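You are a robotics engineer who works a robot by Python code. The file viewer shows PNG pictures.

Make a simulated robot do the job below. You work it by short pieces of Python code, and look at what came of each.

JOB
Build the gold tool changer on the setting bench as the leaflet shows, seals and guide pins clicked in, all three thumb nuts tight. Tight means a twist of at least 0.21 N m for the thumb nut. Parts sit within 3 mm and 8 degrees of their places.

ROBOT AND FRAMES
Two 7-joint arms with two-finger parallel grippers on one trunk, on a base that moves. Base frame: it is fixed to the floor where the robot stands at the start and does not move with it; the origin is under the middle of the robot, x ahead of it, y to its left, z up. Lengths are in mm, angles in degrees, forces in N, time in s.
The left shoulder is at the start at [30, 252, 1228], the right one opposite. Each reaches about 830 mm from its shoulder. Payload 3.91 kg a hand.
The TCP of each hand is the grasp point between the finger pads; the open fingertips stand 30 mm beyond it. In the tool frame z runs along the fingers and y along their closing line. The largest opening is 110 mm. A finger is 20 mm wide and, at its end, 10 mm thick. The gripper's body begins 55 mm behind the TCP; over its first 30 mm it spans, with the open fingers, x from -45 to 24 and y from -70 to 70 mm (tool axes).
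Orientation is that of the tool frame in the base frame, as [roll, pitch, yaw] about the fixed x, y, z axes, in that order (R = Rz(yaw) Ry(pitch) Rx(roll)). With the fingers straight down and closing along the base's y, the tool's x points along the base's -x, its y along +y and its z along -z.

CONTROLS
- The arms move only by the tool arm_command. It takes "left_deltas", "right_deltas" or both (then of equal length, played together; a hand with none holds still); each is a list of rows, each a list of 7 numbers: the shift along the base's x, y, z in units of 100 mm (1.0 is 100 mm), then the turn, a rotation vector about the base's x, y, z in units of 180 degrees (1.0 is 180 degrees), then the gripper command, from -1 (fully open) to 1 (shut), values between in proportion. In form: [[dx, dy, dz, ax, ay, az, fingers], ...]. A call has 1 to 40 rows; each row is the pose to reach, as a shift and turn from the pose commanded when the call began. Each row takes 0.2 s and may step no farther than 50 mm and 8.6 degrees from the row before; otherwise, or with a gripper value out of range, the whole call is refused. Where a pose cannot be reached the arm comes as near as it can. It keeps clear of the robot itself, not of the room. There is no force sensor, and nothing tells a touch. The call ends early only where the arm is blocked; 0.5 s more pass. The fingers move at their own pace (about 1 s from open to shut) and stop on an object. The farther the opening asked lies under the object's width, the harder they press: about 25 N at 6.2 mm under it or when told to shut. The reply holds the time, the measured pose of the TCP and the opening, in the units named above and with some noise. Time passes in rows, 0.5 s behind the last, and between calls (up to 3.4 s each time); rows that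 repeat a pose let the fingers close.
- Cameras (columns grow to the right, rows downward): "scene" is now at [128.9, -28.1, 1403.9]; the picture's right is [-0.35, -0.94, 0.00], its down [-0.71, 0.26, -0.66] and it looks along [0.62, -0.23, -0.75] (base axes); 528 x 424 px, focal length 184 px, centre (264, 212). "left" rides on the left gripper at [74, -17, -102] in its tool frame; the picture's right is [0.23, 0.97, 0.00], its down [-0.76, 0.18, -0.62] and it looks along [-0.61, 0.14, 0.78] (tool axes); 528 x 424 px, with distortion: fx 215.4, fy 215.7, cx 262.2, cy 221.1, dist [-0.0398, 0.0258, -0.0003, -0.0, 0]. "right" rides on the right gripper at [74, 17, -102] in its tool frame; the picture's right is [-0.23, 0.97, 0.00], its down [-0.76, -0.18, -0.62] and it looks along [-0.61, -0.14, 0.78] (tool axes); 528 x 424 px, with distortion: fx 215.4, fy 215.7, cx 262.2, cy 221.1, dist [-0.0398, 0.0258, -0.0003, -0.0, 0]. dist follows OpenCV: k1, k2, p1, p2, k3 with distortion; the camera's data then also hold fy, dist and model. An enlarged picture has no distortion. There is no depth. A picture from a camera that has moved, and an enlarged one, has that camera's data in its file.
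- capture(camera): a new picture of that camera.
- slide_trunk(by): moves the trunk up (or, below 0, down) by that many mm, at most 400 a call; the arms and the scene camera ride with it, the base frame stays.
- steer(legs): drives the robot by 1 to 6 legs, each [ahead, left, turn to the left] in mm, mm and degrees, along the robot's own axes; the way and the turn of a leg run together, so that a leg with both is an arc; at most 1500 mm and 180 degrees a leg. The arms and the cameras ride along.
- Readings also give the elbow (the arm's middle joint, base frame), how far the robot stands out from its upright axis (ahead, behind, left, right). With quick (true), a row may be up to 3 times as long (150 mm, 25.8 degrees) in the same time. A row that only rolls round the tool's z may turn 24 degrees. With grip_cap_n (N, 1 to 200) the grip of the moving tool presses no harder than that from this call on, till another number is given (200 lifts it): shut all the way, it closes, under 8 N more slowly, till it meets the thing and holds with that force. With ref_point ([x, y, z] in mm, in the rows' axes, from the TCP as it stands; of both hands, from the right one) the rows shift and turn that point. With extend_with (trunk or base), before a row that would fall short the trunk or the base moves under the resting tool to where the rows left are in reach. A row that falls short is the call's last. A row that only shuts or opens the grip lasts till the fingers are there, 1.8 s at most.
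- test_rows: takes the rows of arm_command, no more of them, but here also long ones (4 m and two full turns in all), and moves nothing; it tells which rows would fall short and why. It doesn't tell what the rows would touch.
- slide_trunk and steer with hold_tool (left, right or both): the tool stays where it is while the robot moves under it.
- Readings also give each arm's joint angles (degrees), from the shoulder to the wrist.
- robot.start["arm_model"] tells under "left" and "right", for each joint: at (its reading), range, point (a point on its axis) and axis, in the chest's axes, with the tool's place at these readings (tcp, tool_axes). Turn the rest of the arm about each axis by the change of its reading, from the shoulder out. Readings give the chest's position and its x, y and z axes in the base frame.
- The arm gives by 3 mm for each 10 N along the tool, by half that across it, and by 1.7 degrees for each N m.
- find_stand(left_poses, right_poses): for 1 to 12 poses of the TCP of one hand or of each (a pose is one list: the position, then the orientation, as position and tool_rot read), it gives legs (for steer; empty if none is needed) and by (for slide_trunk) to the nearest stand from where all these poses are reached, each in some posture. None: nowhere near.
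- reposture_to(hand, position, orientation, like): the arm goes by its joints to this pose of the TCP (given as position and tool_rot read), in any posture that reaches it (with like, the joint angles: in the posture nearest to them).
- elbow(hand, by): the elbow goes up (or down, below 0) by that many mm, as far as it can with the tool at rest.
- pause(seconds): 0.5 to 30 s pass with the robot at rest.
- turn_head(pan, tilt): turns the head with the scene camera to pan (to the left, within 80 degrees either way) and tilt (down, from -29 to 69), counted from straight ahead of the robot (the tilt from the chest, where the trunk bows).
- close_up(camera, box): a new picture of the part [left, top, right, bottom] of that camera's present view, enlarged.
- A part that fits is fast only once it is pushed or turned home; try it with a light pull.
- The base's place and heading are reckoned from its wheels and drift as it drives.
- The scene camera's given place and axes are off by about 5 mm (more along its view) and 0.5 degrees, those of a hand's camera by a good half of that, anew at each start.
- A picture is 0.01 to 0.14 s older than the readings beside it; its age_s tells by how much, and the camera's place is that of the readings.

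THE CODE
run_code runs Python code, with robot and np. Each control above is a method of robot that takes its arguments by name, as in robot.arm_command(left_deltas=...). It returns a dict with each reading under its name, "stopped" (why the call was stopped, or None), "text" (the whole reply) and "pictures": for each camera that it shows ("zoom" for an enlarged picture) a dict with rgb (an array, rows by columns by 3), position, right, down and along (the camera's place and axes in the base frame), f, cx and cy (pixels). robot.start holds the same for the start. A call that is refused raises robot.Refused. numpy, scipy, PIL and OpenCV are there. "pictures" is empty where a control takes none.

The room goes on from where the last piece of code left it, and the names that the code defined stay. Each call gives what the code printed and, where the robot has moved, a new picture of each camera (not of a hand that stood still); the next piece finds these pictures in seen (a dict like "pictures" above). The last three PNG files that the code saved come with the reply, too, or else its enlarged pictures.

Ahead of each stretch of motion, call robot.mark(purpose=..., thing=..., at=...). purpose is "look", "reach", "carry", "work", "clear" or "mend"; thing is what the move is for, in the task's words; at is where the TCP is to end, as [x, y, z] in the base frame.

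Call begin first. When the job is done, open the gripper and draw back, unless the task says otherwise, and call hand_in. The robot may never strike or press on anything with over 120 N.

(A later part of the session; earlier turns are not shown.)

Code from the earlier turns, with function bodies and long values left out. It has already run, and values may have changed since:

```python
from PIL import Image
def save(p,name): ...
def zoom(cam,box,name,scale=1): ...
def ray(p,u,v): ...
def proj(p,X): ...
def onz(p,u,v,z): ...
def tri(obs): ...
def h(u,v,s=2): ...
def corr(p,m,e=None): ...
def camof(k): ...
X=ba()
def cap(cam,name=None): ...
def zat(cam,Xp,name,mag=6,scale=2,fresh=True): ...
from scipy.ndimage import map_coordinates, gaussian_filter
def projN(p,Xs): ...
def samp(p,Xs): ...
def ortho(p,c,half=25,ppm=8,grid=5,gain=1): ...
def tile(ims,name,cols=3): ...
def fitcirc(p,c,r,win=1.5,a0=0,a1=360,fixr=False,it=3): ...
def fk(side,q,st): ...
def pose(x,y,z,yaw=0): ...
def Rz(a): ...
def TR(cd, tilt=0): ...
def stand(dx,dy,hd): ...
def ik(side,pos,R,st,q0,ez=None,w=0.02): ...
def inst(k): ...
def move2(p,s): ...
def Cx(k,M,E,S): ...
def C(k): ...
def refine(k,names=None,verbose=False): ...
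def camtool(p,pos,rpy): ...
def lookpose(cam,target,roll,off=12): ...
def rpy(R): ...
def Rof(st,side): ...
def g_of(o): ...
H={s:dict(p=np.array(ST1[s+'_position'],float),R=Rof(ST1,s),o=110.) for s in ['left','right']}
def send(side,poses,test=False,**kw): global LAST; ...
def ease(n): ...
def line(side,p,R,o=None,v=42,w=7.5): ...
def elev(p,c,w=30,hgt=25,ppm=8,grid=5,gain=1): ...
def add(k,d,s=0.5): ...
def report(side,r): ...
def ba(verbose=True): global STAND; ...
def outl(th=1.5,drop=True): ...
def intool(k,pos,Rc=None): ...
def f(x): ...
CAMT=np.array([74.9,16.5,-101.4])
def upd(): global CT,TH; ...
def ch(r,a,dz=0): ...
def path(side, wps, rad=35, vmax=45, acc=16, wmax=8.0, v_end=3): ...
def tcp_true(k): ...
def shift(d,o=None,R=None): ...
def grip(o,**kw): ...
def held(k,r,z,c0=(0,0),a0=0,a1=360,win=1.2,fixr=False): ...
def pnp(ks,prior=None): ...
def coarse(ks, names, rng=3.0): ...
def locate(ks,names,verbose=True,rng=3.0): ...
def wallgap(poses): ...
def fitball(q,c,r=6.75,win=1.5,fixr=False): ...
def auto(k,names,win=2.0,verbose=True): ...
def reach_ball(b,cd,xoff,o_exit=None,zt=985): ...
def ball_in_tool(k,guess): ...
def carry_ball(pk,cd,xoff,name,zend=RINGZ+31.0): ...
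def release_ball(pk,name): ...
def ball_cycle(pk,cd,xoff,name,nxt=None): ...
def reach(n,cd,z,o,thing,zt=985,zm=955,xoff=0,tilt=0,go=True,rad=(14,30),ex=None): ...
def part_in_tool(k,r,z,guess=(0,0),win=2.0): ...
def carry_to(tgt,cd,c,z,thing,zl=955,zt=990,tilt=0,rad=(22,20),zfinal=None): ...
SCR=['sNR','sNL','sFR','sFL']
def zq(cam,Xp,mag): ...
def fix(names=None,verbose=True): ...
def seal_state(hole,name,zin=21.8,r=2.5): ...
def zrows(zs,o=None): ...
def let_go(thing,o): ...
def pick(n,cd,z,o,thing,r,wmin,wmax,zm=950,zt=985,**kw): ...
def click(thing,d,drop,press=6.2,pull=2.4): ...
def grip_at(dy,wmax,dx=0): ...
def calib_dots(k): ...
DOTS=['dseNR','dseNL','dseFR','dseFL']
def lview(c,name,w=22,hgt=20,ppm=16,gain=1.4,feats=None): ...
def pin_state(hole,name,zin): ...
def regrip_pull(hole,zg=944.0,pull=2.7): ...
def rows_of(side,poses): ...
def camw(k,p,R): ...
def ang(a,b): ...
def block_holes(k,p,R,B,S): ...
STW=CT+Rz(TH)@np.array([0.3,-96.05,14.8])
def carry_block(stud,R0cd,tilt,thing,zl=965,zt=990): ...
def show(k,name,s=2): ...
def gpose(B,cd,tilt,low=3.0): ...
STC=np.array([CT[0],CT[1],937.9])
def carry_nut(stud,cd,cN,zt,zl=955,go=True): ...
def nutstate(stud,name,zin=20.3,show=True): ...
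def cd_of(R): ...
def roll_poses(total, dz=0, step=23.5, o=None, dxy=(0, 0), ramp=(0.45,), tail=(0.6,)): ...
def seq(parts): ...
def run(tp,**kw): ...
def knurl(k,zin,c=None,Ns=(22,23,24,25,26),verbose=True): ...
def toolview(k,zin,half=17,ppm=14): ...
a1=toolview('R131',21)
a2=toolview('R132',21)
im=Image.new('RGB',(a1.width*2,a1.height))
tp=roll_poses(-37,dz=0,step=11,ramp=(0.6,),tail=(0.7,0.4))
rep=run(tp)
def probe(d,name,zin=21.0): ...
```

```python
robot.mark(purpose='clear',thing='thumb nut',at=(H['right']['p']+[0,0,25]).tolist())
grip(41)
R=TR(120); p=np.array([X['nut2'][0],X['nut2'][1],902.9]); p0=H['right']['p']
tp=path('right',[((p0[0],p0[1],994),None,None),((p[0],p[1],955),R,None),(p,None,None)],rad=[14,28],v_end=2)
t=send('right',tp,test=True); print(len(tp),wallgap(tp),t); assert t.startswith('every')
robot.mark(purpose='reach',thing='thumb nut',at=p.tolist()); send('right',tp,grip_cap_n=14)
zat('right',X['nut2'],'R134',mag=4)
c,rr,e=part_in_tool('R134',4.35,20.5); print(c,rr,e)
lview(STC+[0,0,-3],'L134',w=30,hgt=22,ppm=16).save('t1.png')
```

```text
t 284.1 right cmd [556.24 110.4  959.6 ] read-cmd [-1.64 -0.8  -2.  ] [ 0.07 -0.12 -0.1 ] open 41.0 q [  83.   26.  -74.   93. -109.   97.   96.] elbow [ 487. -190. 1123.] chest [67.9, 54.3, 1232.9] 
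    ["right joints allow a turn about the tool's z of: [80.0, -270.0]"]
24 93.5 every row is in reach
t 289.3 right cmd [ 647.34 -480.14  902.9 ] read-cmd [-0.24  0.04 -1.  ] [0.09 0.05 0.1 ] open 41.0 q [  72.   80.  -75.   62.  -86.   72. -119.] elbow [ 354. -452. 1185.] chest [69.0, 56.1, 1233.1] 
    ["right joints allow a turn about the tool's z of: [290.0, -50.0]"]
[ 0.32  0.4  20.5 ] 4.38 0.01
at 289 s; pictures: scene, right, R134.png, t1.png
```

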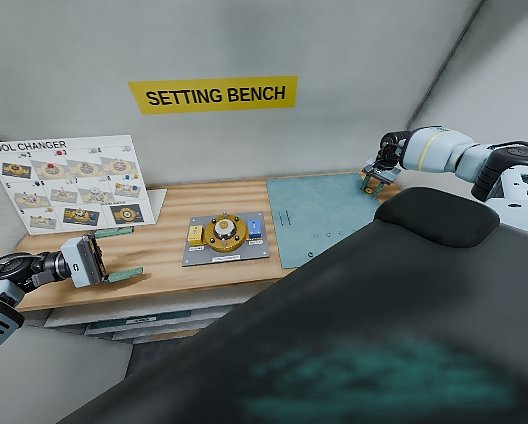

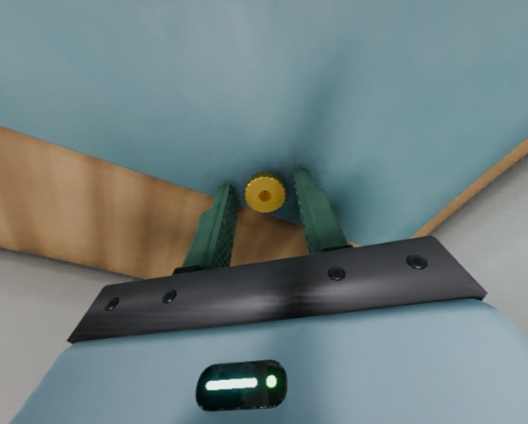

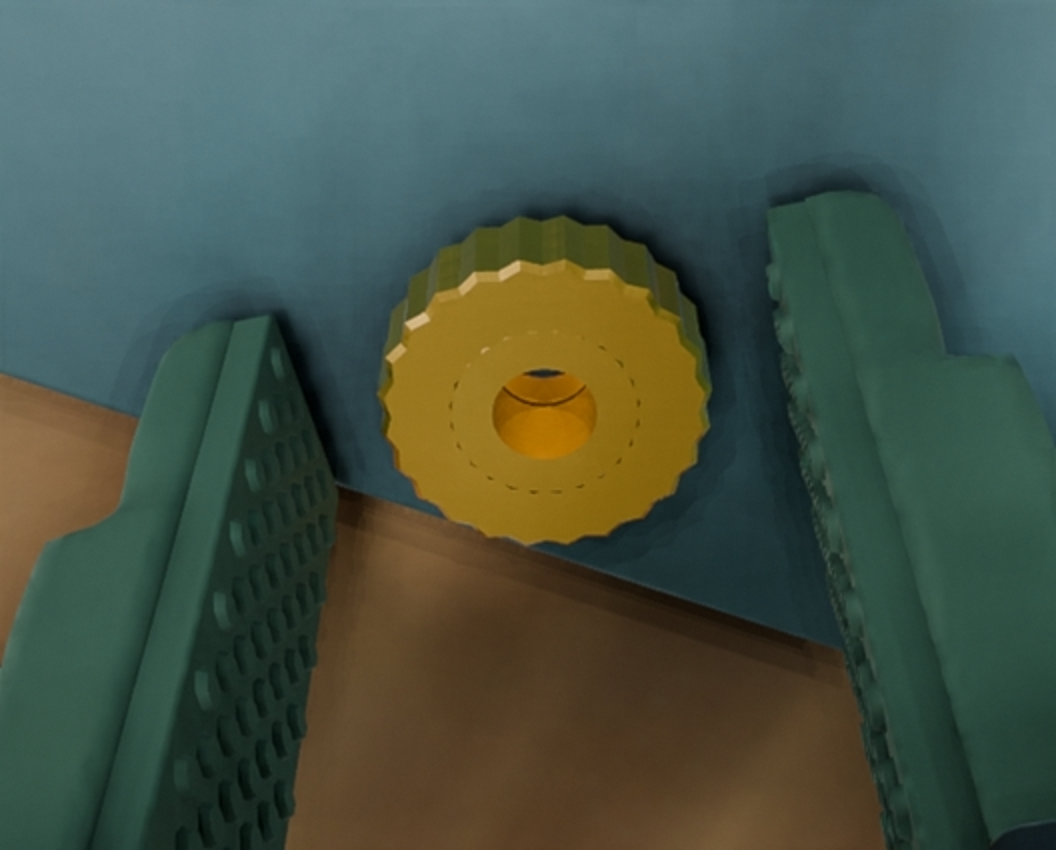

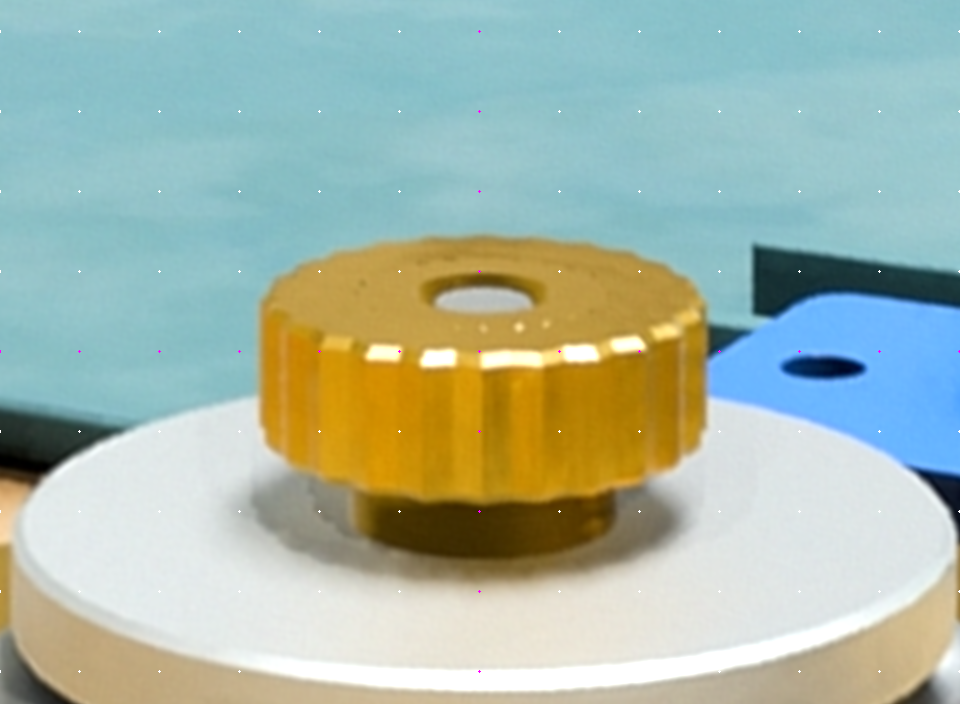

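```python
def fetch_nut(n,c,stud,zin,cdp,zl,zt,off=(0.4,-0.5,0),tag='x'):
    rep=grip_at(c[1],29,dx=c[0]) if np.hypot(c[0],c[1])>0.7 else grip(0)
    assert 25<rep['right_opening']<29
    robot.mark(purpose='carry',thing='thumb nut',at=(stud+[0,0,5.5+zin]).tolist())
    z0=H['right']['p'][2]; rep=send('right',zrows([z0+1.5,z0+4,z0+8,z0+12]))
    zat('right',X[n]+[0,0,12],'R'+tag,mag=4); cN,rr,e=part_in_tool('R'+tag,4.35,zin); print(cN,rr,e)
    assert 25<rep['right_opening']<29 and e<0.08 and abs(cN[0])<1.6
    R=TR(cdp); p=stud+np.array(off)+[0,0,17]-R@cN; p0=H['right']['p']; d=(p-p0)*[1,1,0]; d/=np.linalg.norm(d)
    tp=path('right',[((p0[0]+5*d[0],p0[1]+5*d[1],zl),None,None),((p[0],p[1],zt),R,None),(p,None,None)],rad=[24,14],v_end=1.5,acc=10,vmax=40)
    t=send('right',tp,test=True); print(p,len(tp),wallgap(tp),t); assert t.startswith('every')
    send('right',tp)
    return cN
cN=fetch_nut('nut2',c,STW,20.5,228,945,975,tag='135')
pt,Rt,c=nutstate(STW,'136',zin=20.5)
```

```text
t 290.6 right cmd [ 647.34 -480.14  902.9 ] read-cmd [-0.34  0.04 -0.8 ] [0.09 0.05 0.1 ] open 26.8 q [  72.   80.  -75.   62.  -86.   72. -119.] elbow [ 354. -452. 1185.] chest [68.9, 56.1, 1233.1] 
    ["right joints allow a turn about the tool's z of: [290.0, -50.0]"]
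t 291.7 right cmd [ 647.34 -480.14  914.9 ] read-cmd [-0.34  0.64  0.1 ] [ 0.  -0.   0.1] open 26.8 q [  73.   80.  -75.   63.  -87.   74. -119.] elbow [ 354. -454. 1187.] chest [68.9, 56.1, 1233.1] 
    ["right joints allow a turn about the tool's z of: [290.0, -50.0]"]
[ 0.36 -0.05 20.5 ] 4.38 0.01
[547.45  15.45 956.7 ] 21 94.0 every row is in reach
t 296.2 right cmd [547.45  15.45 956.7 ] read-cmd [ 0.85  0.45 -0.6 ] [-0.07 -0.07 -0.2 ] open 26.8 q [  84.   43.  -78.  107. -105.   92. -146.] elbow [ 472. -284. 1143.] chest [68.4, 54.5, 1234.2] 
    ["right joints allow a turn about the tool's z of: [330.0, -20.0]"]
   fix: tcp-cmd [-0.49  0.44 -0.15] rot [-0.09  0.1  -0.31] {'sNR': 0.2, 'sNL': 0.2, 'dseNL': 0.2, 'sFR': 0.3, 'dseNR': 0.1, 'dseFR': 0.1}
   nut in tool [ 0.37 -0.02 20.5 ] 4.37 0.03 top-stud [-0.16 -0.07 16.85]
at 296 s; pictures: scene, right, R135.png, R136.png, t1.png
```

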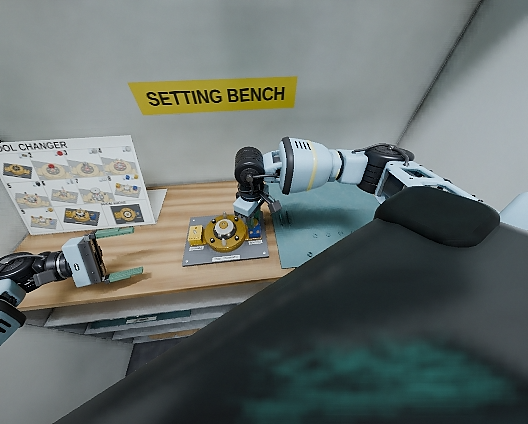

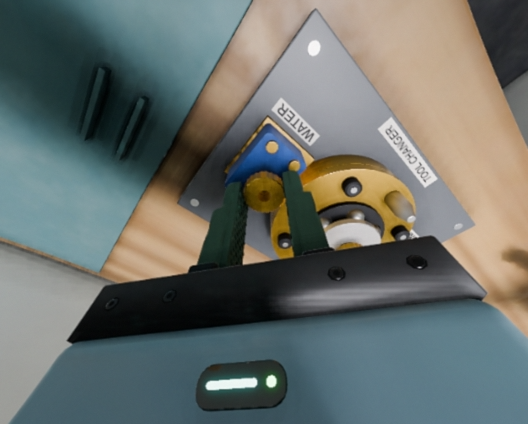

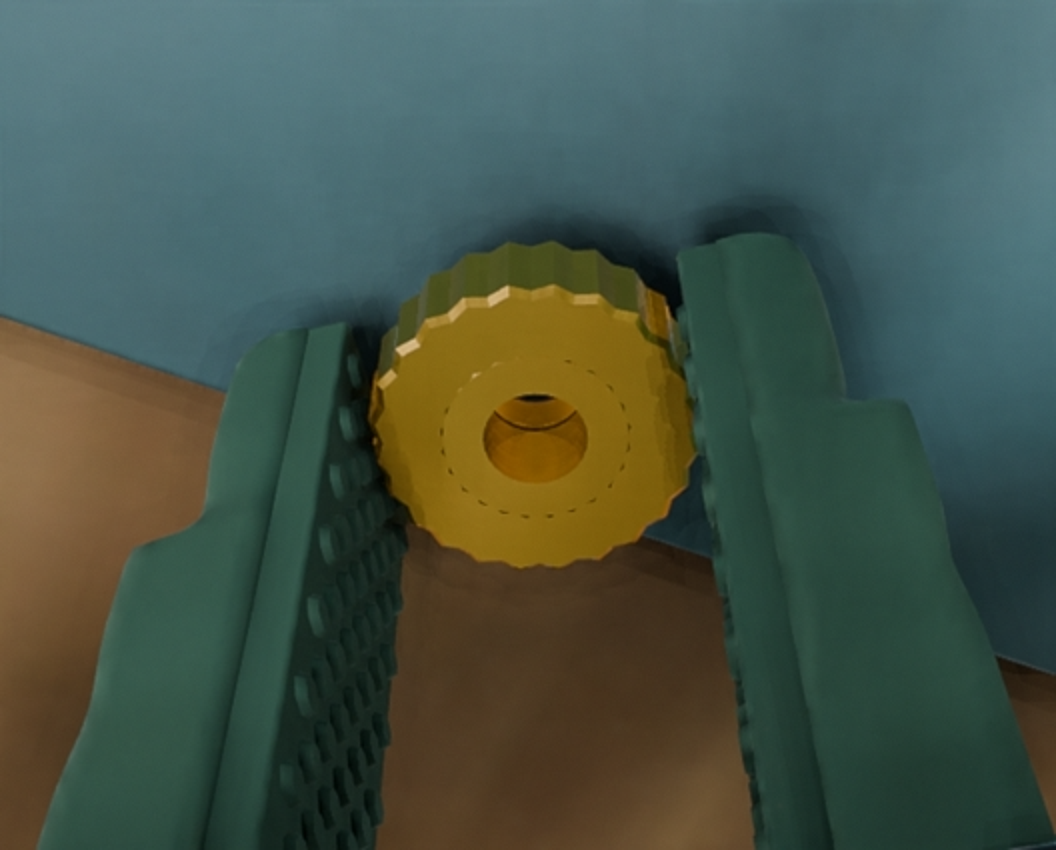

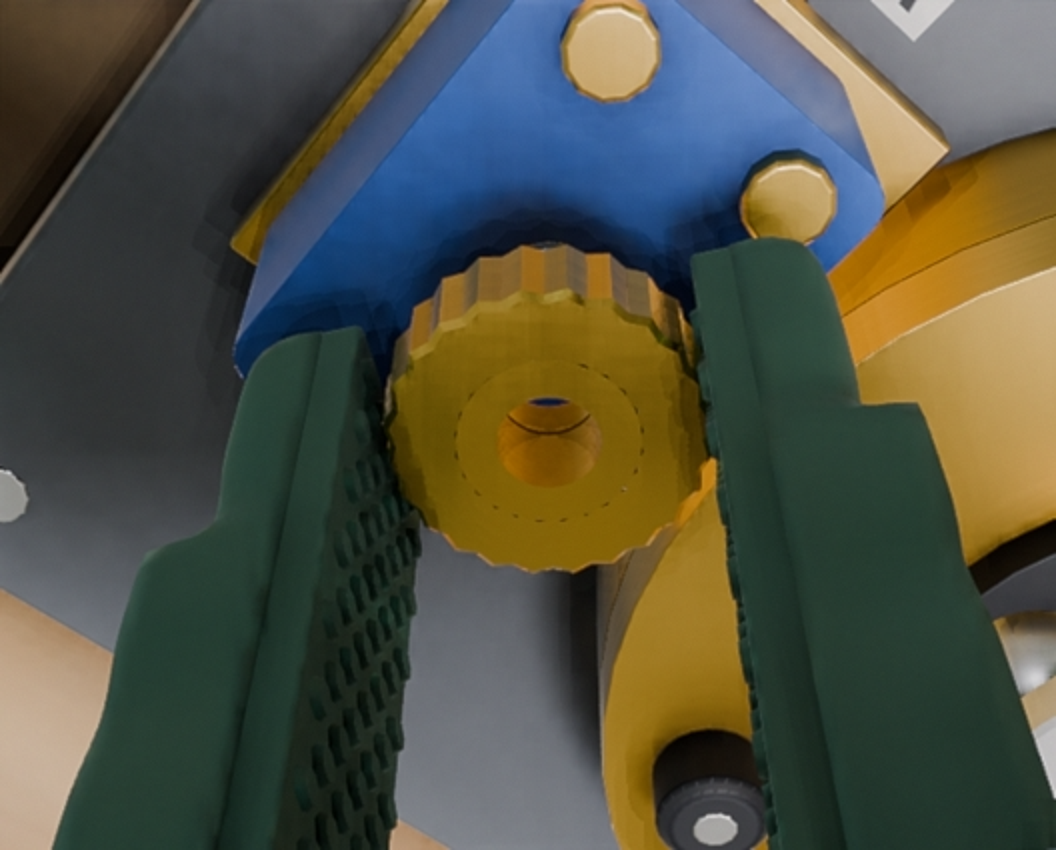

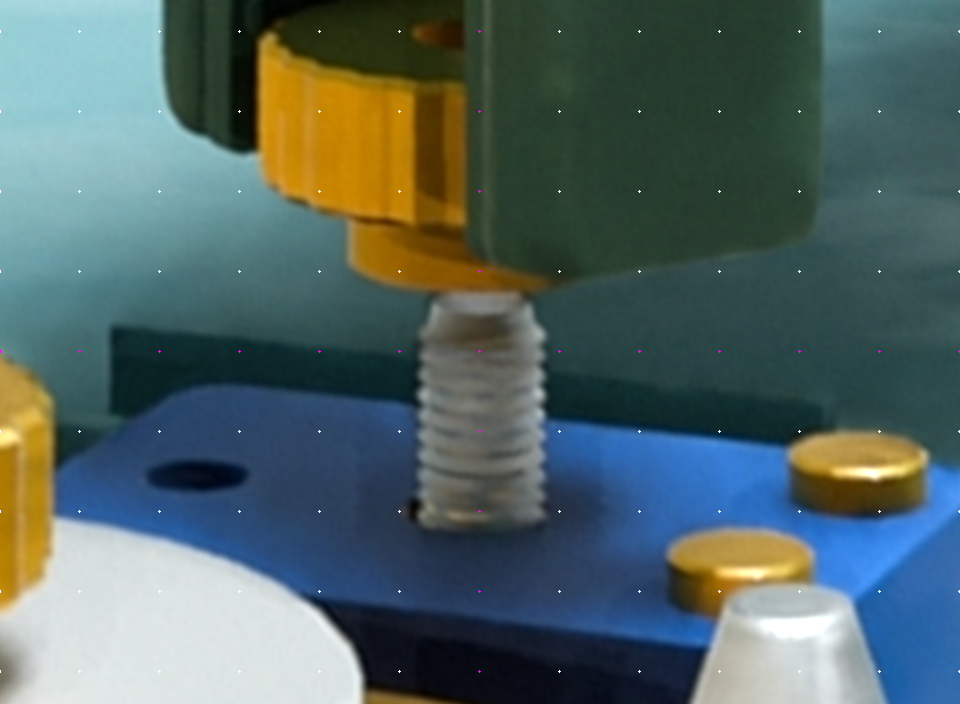

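```python
p=H['right']['p']+[0.1,0.05,0]; R=H['right']['R']
dz=[1.5,3.5,6,9,11.3,12.5]; wv=[3,8,13,17,17,17]
tp=[(p-[0,0,d],Rz(w)@R,0) for d,w in zip(dz,wv)]
t=send('right',tp,test=True); assert t.startswith('every'),t
robot.mark(purpose='carry',thing='thumb nut',at=tp[-1][0].tolist()); send('right',tp)
pt,Rt,c=nutstate(STW,'137',zin=20.5)
```

```text
t 297.6 right cmd [547.55  15.5  944.2 ] read-cmd [-0.35  0.4   1.5 ] [ 0.09 -0.04  0.3 ] open 27.2 q [  84.   43.  -80.  106. -106.   90. -163.] elbow [ 475. -285. 1141.] chest [67.9, 54.5, 1234.3] 
    ["right joints allow a turn about the tool's z of: [340.0, -10.0]"]
   fix: tcp-cmd [-0.75  0.79  1.83] rot [-0.14  0.08  0.02] {'sNR': 0.1, 'sFR': 0.1, 'dseNR': 0.1, 'dseFR': 0.1}
   nut in tool [ 0.49 -0.03 20.5 ] 4.36 0.02 top-stud [-0.26  0.14  6.33]
at 298 s; pictures: scene, right, R137.png, t1.png
```

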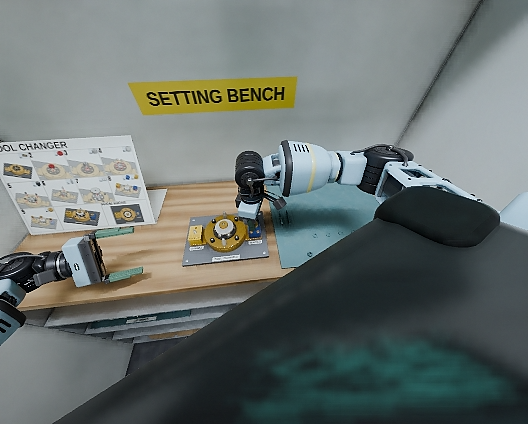

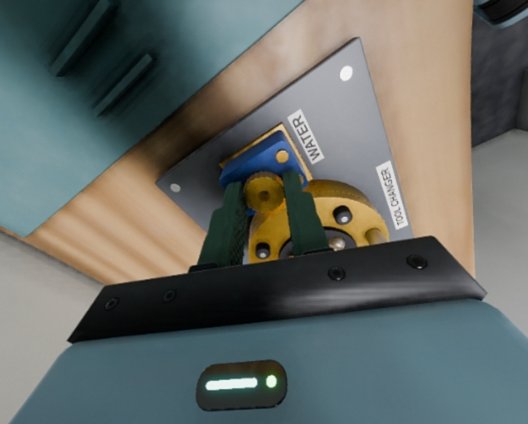

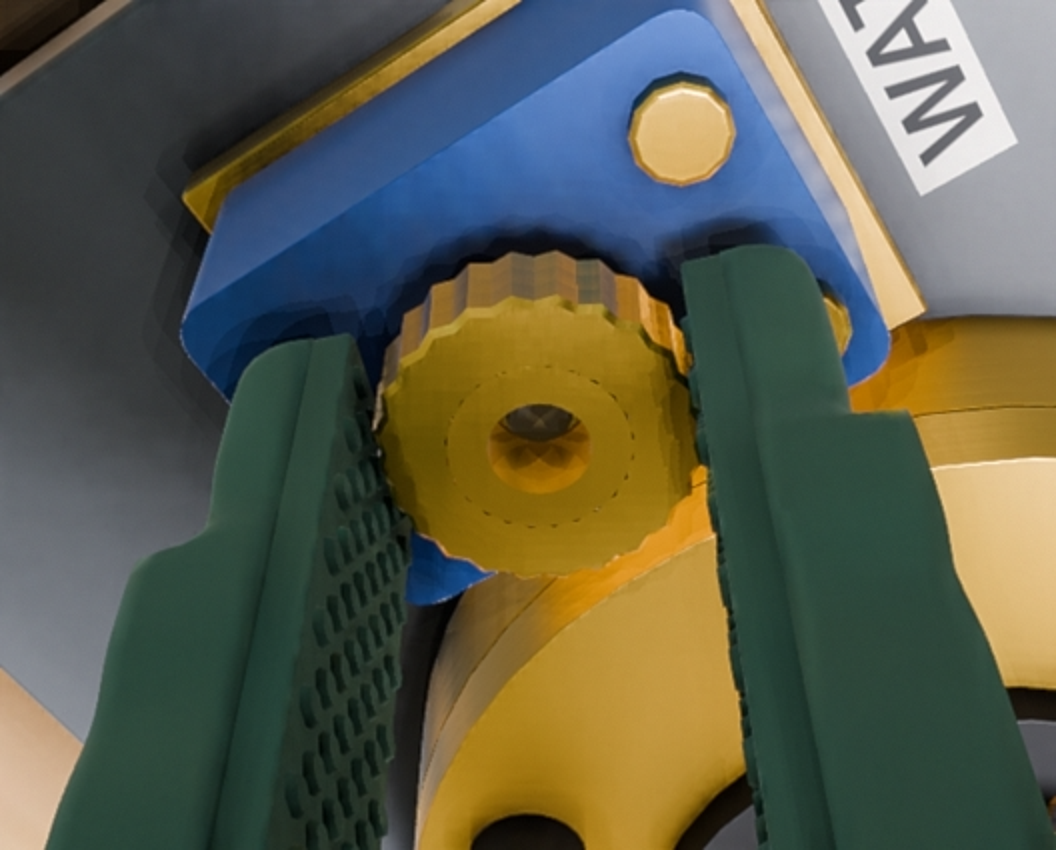

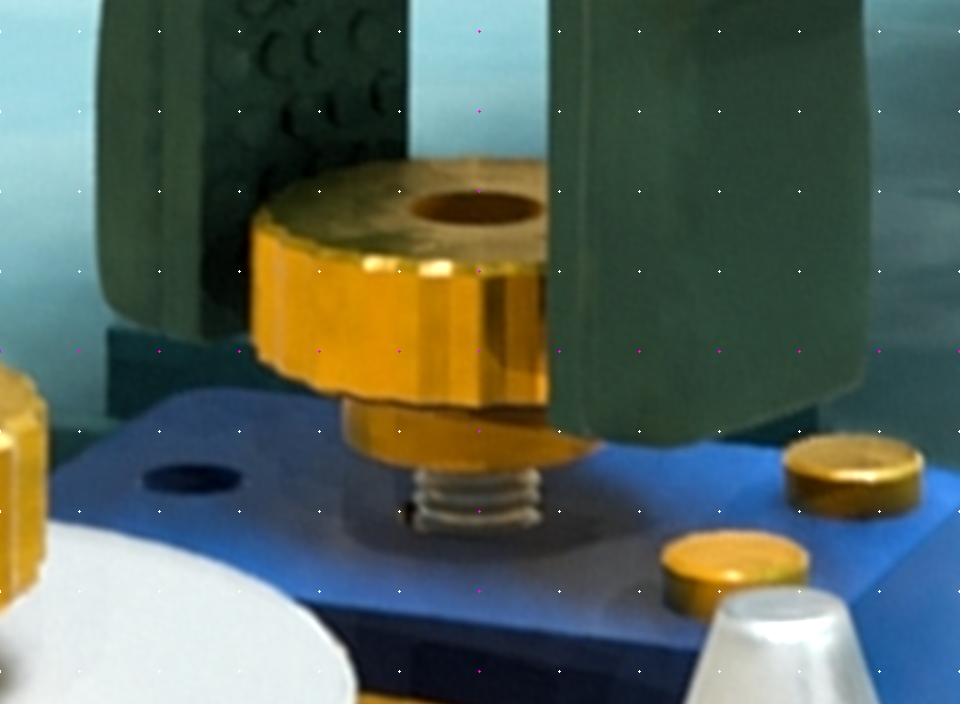

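```python
tp=seq([('roll',-330,-0.3)])
rep=run(tp,grip_cap_n=200)
pt,Rt,c=nutstate(STW,'138',zin=20.5)
```

```text
15 every row is in reach
t 301.1 right cmd [547.55  15.5  943.9 ] read-cmd [-0.05  0.9  -0.5 ] [ 0.22 -0.18 -0.2 ] open 26.0 q [  62.   34.  -49.  106. -121.  109.  159.] elbow [ 439. -261. 1043.] chest [67.8, 54.6, 1232.5] 
    ["right joints allow a turn about the tool's z of: [10.0, -340.0]"]
   stopped None
   fix: tcp-cmd [-1.29  0.87  0.47] rot [ 0.02 -0.14 -0.32] {'sNR': 0.0, 'sFR': 0.0}
   nut in tool [ 0.21 -0.1  20.5 ] 4.37 0.01 top-stud [-0.42  0.53  4.67]
at 301 s; pictures: scene, right, R138.png, t1.png
```

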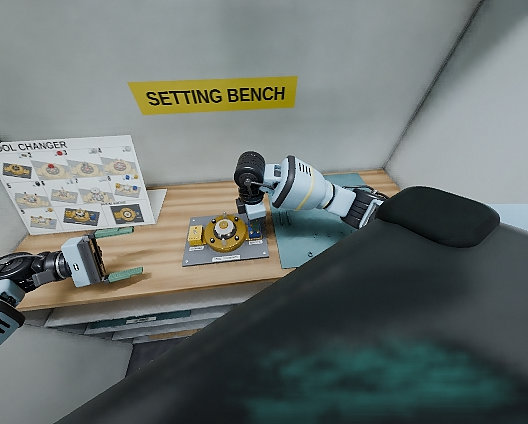

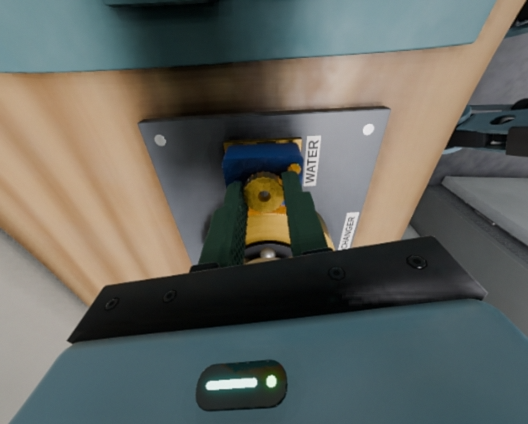

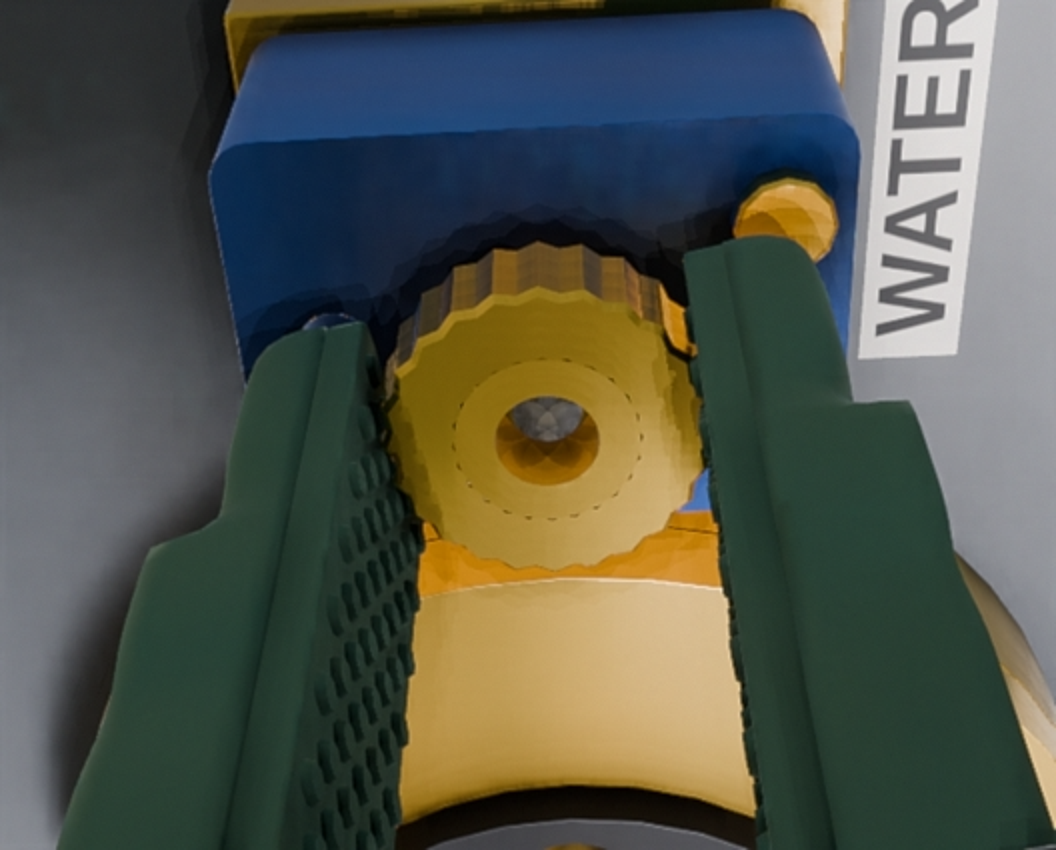

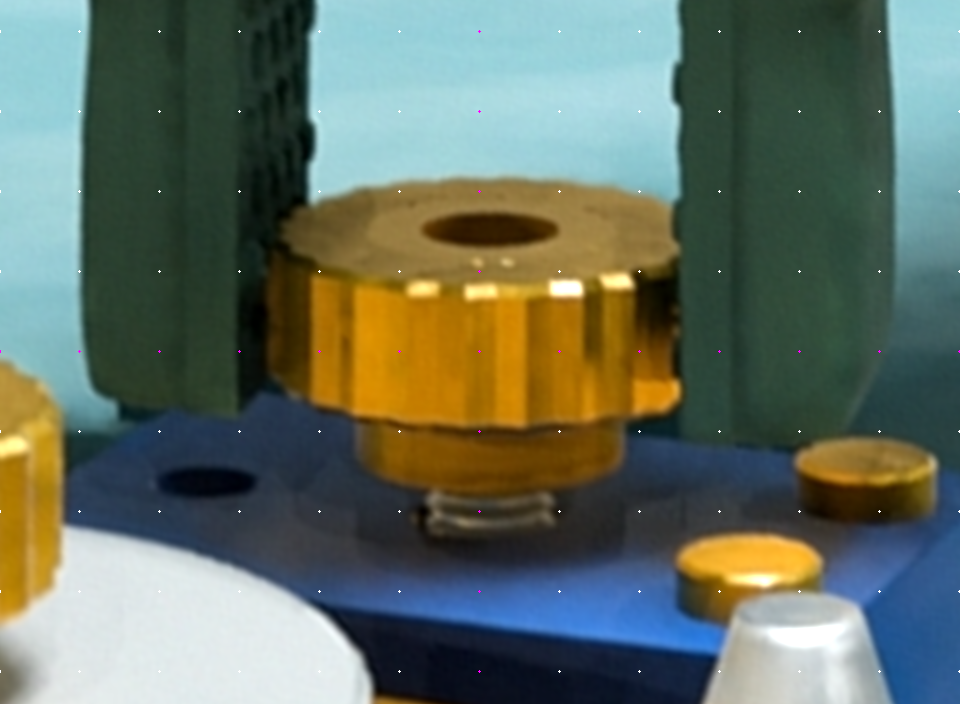

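```python
for i,dzb in enumerate([1.5,0,0]):
    tp=seq([('grip',34),('roll',330,dzb),('grip',0),('roll',-330,-1.15)])
    rep=run(tp); assert rep['stopped'] is None and 25<rep['right_opening']<28.5
    lview(STW+[0,0,-3],'L139',w=30,hgt=22,ppm=16).save('s%d.png'%i)
pt,Rt,c=nutstate(STW,'139',zin=21.1,show=False)
```

```text
32 every row is in reach
t 308.7 right cmd [547.55  15.5  944.25] read-cmd [-0.55  0.5  -0.85] [ 0.01 -0.1   0.1 ] open 26.0 q [  67.   38.  -56.  106. -117.  105.  161.] elbow [ 454. -270. 1069.] chest [67.5, 55.5, 1233.4] 
    ["right joints allow a turn about the tool's z of: [10.0, -340.0]"]
   stopped None
32 every row is in reach
t 316.3 right cmd [547.55  15.5  943.1 ] read-cmd [-1.15  1.5  -0.5 ] [ 0.12 -0.19 -0.2 ] open 26.0 q [  67.   38.  -57.  106. -117.  104.  162.] elbow [ 449. -273. 1069.] chest [69.5, 54.1, 1232.7] 
    ["right joints allow a turn about the tool's z of: [10.0, -340.0]"]
   stopped None
32 every row is in reach
t 323.9 right cmd [547.55  15.5  941.95] read-cmd [-0.15  0.1  -0.35] [ 0.11 -0.09  0.3 ] open 26.0 q [  67.   38.  -57.  106. -117.  104.  161.] elbow [ 449. -273. 1069.] chest [69.5, 54.2, 1232.7] 
    ["right joints allow a turn about the tool's z of: [10.0, -340.0]"]
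   stopped None
   fix: tcp-cmd [-0.97  0.47  0.13] rot [-0.01  0.01  0.15] {'sNR': 0.0, 'sFR': 0.0}
   nut in tool [ 0.14 -0.04 21.1 ] 4.34 0.02 top-stud [-0.22  0.19  1.78]
at 324 s; pictures: scene, s1.png, s2.png, R139.png
```

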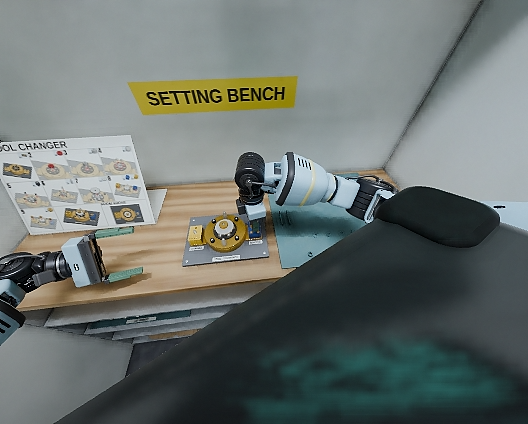

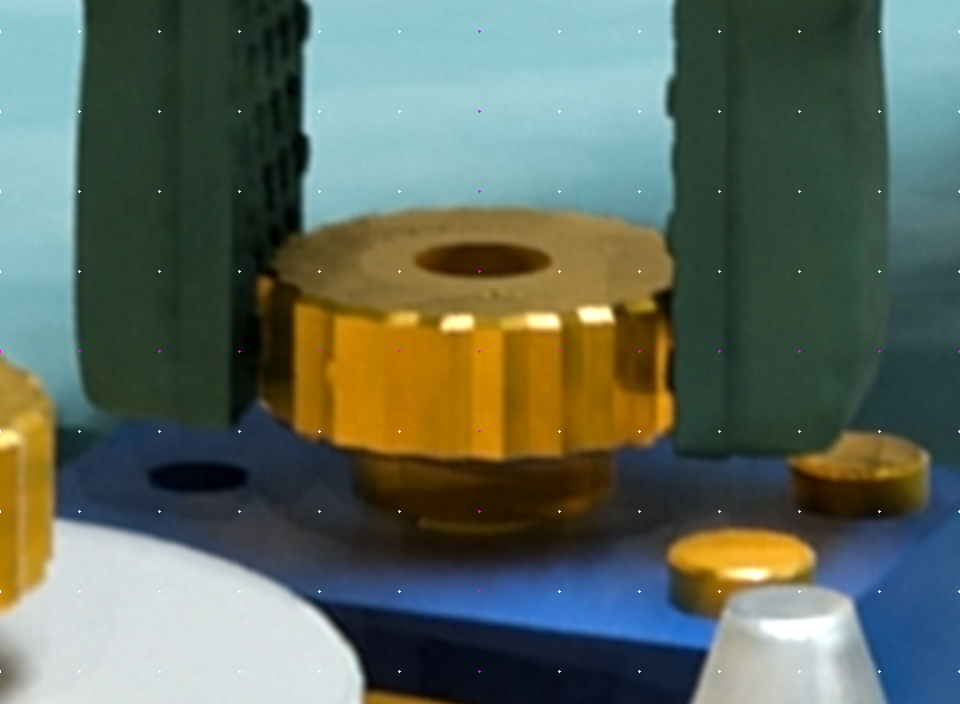

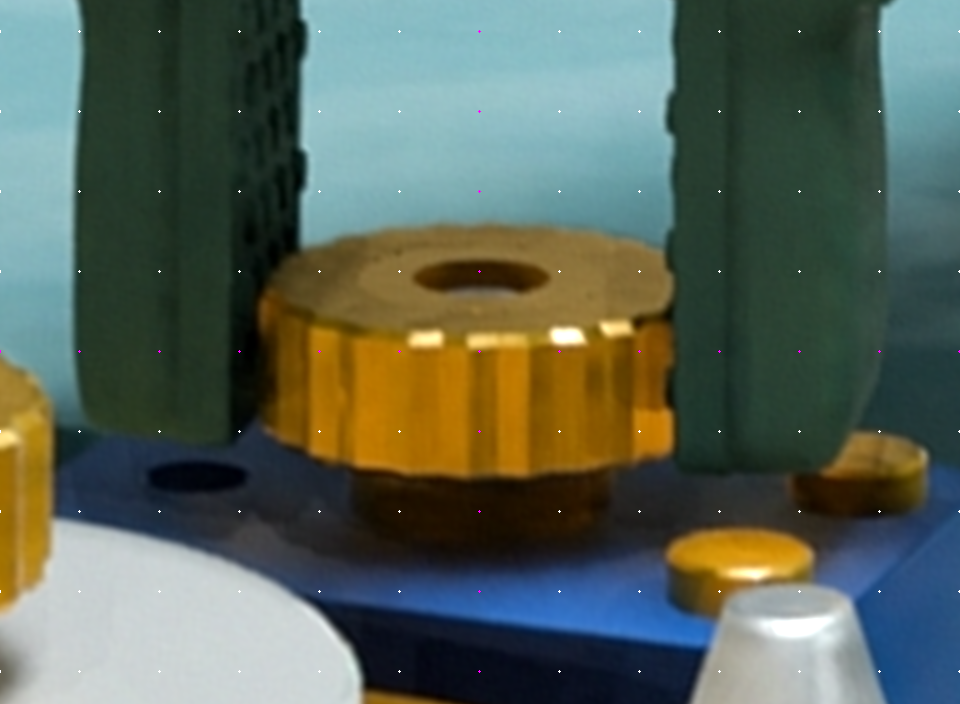

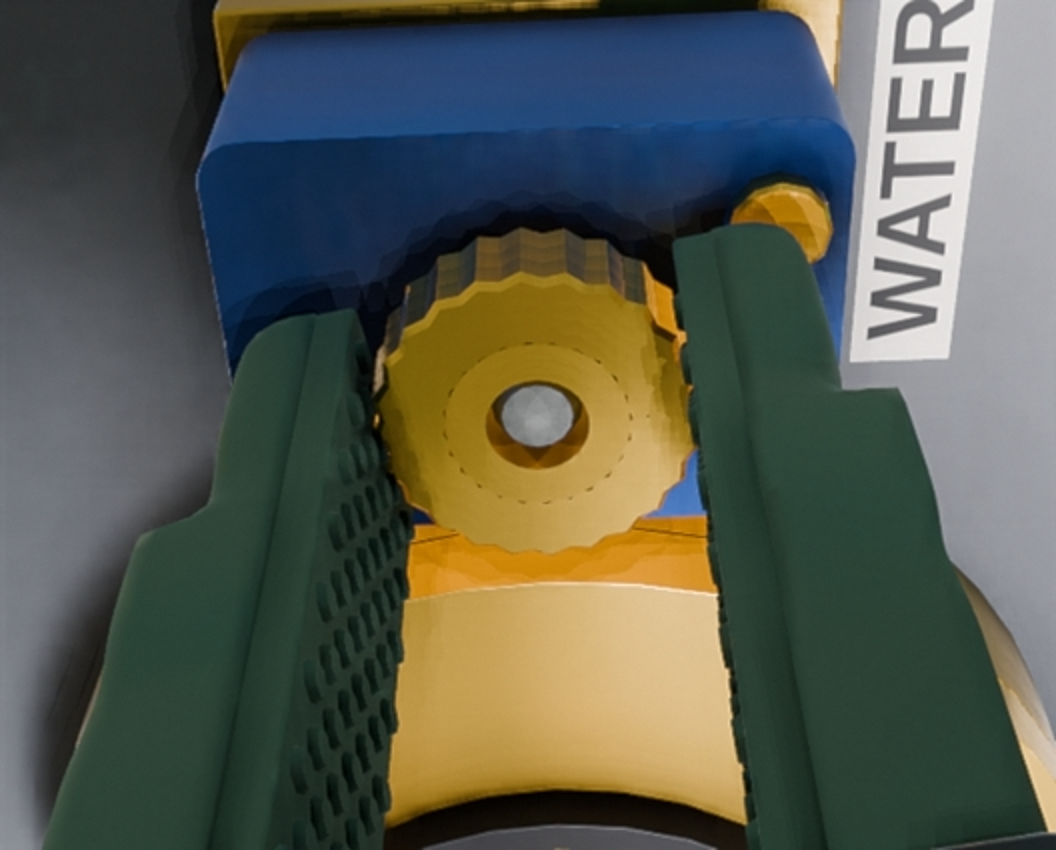

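```python
o=knurl('R139',21.1)
robot.mark(purpose='work',thing='thumb nut',at=H['right']['p'].tolist())
probe(6,'p',zin=21.1)
lview(STW+[0,0,-6],'L140',w=20,hgt=14,ppm=26,gain=2.2).save('t1.png')
```

```text
R139 [ 0.64 -0.05 21.1 ] {'back': (7.58, 2, 682, 25), 'front': (7.89, 0, 673, 24)}
t 324.5 right cmd [547.55  15.5  941.95] read-cmd [-0.15  0.1  -0.35] [-0.  -0.1 -0. ] open 26.0 q [  66.   37.  -56.  106. -117.  104.  167.] elbow [ 452. -270. 1067.] chest [69.5, 54.2, 1232.7] 
    ["right joints allow a turn about the tool's z of: [10.0, -340.0]"]
>>> cd -91.0 lag cam -0.13 read -0.00 open 26.0  nut phase world 6.5 tool 7.4
at 324 s; pictures: scene, right, t1.png
```

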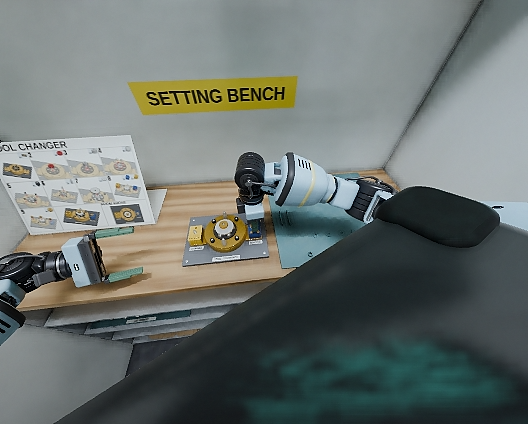

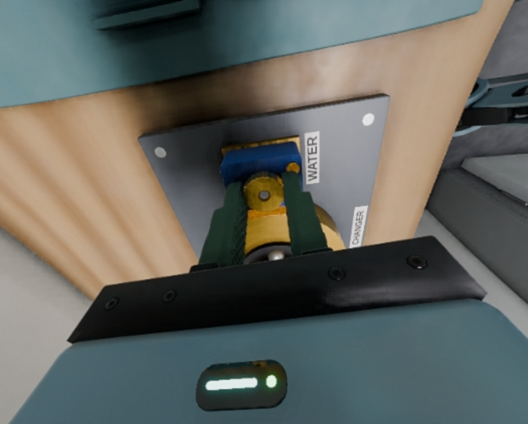

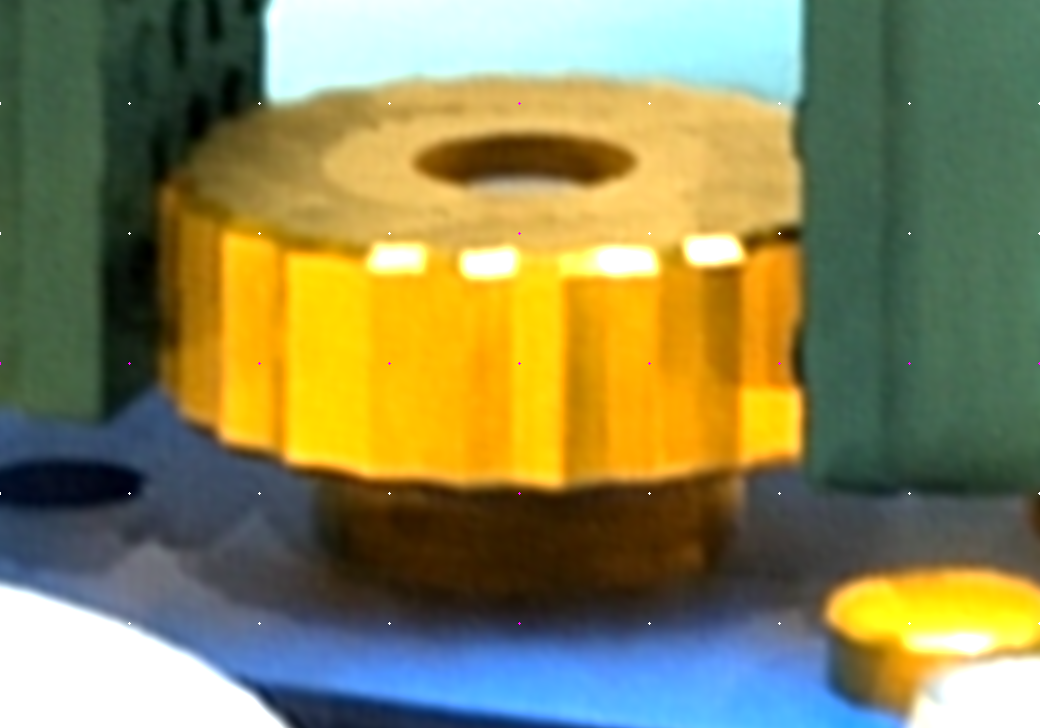

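```python
tp=seq([('grip',34),('roll',330,0.2),('grip',0),('roll',-280,-0.8,dict(tail=(0.8,0.6,0.45,0.3)))])
rep=run(tp)
pt,Rt,c=nutstate(STW,'141',zin=21.1)
knurl('R141',21.1); print(rep['right_tool_rot'],cd_of(H['right']['R']))
```

```text
32 every row is in reach
t 332.1 right cmd [547.55  15.5  941.35] read-cmd [-0.15  0.2  -0.05] [-0.05 -0.22  0.6 ] open 25.9 q [  71.   40.  -63.  106. -114.  100.  119.] elbow [ 457. -277. 1086.] chest [69.5, 54.2, 1232.7] 
    ["right joints allow a turn about the tool's z of: [60.0, -290.0]"]
   stopped None
   fix: tcp-cmd [-1.15  0.39  0.33] rot [-0.19 -0.2   0.52] {'sNR': 0.7, 'sFR': 0.3, 'sFL': 0.2, 'dseFL': 0.2, 'dseNR': 0.2, 'dseFR': 0.1}
   nut in tool [ 0.38  0.02 21.1 ] 4.34 0.01 top-stud [-0.09 -0.09  1.38]
R141 [ 0.82  0.06 21.1 ] {'back': (11.37, 0, 633, 24), 'front': (11.41, 0, 970, 23)}
[-179.9, -0.2, -40.4] -40.99999999999997
at 332 s; pictures: scene, right, R141.png, t1.png
```

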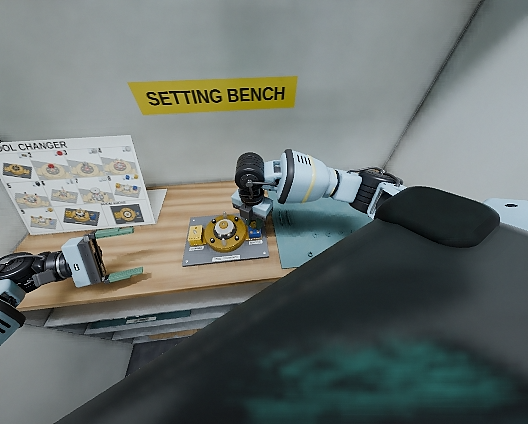

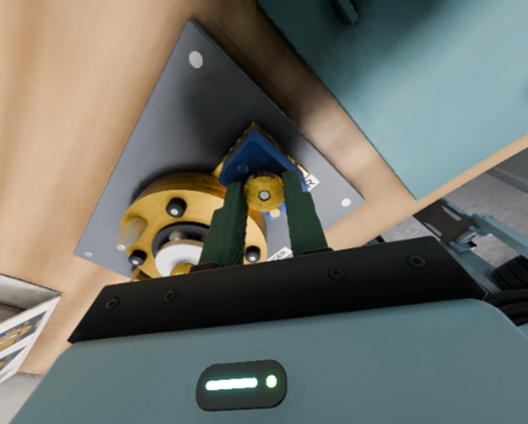

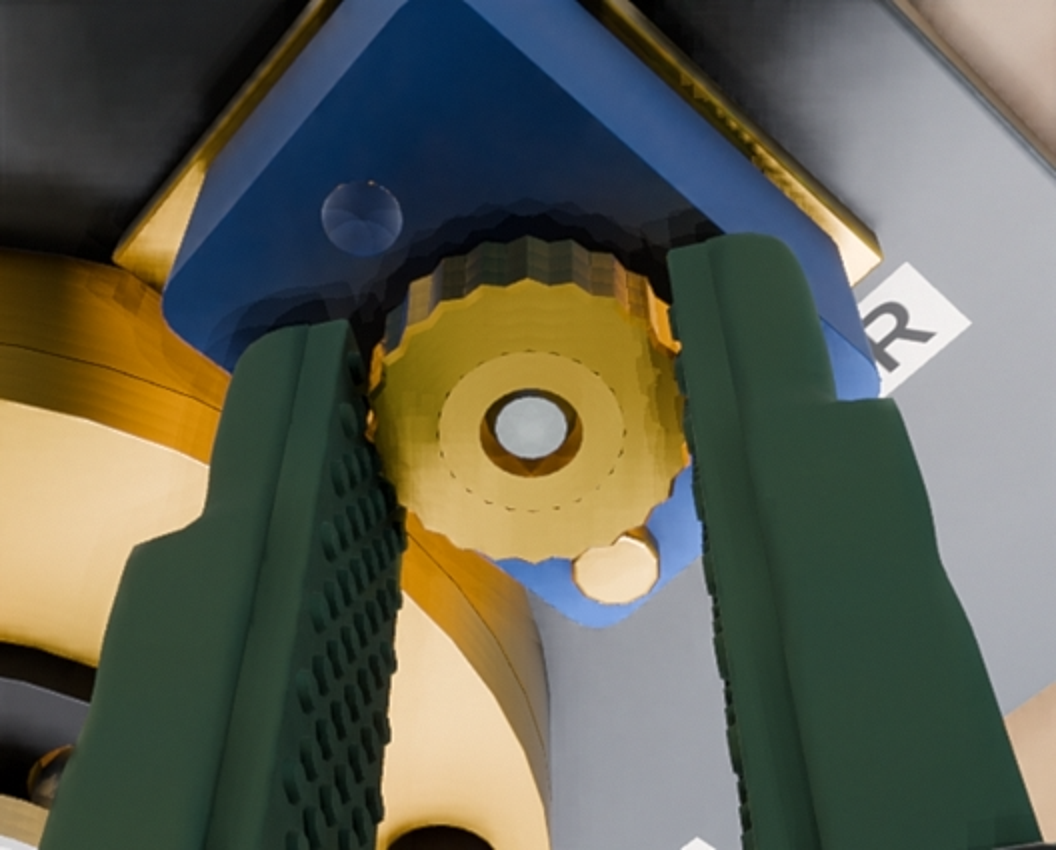

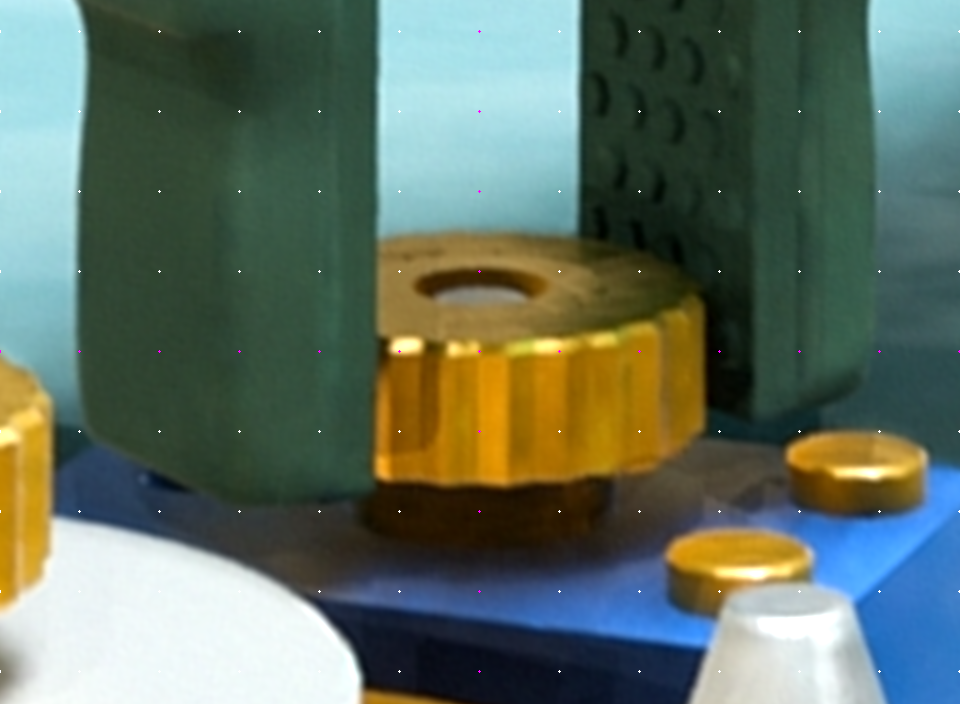

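```python
print('before: world phase',(cd_of(Rt)-11.4)%15)
robot.mark(purpose='work',thing='thumb nut',at=H['right']['p'].tolist())
probe(6,'p',zin=21.1)
```

```text
before: world phase 8.12143310017916
t 332.6 right cmd [547.55  15.5  941.35] read-cmd [-0.15  0.2  -0.05] [-0.15 -0.14  0.4 ] open 26.3 q [  71.   39.  -62.  106. -114.  101.  125.] elbow [ 456. -274. 1082.] chest [69.6, 54.2, 1232.7] 
    ["right joints allow a turn about the tool's z of: [50.0, -300.0]"]
>>> cd -47.0 lag cam 0.43 read 0.40 open 26.3  nut phase world 7.8 tool 5.7
at 333 s; pictures: scene, right, 1136_zoom.png, 1137_zoom.png, 1138_zoom.png
```

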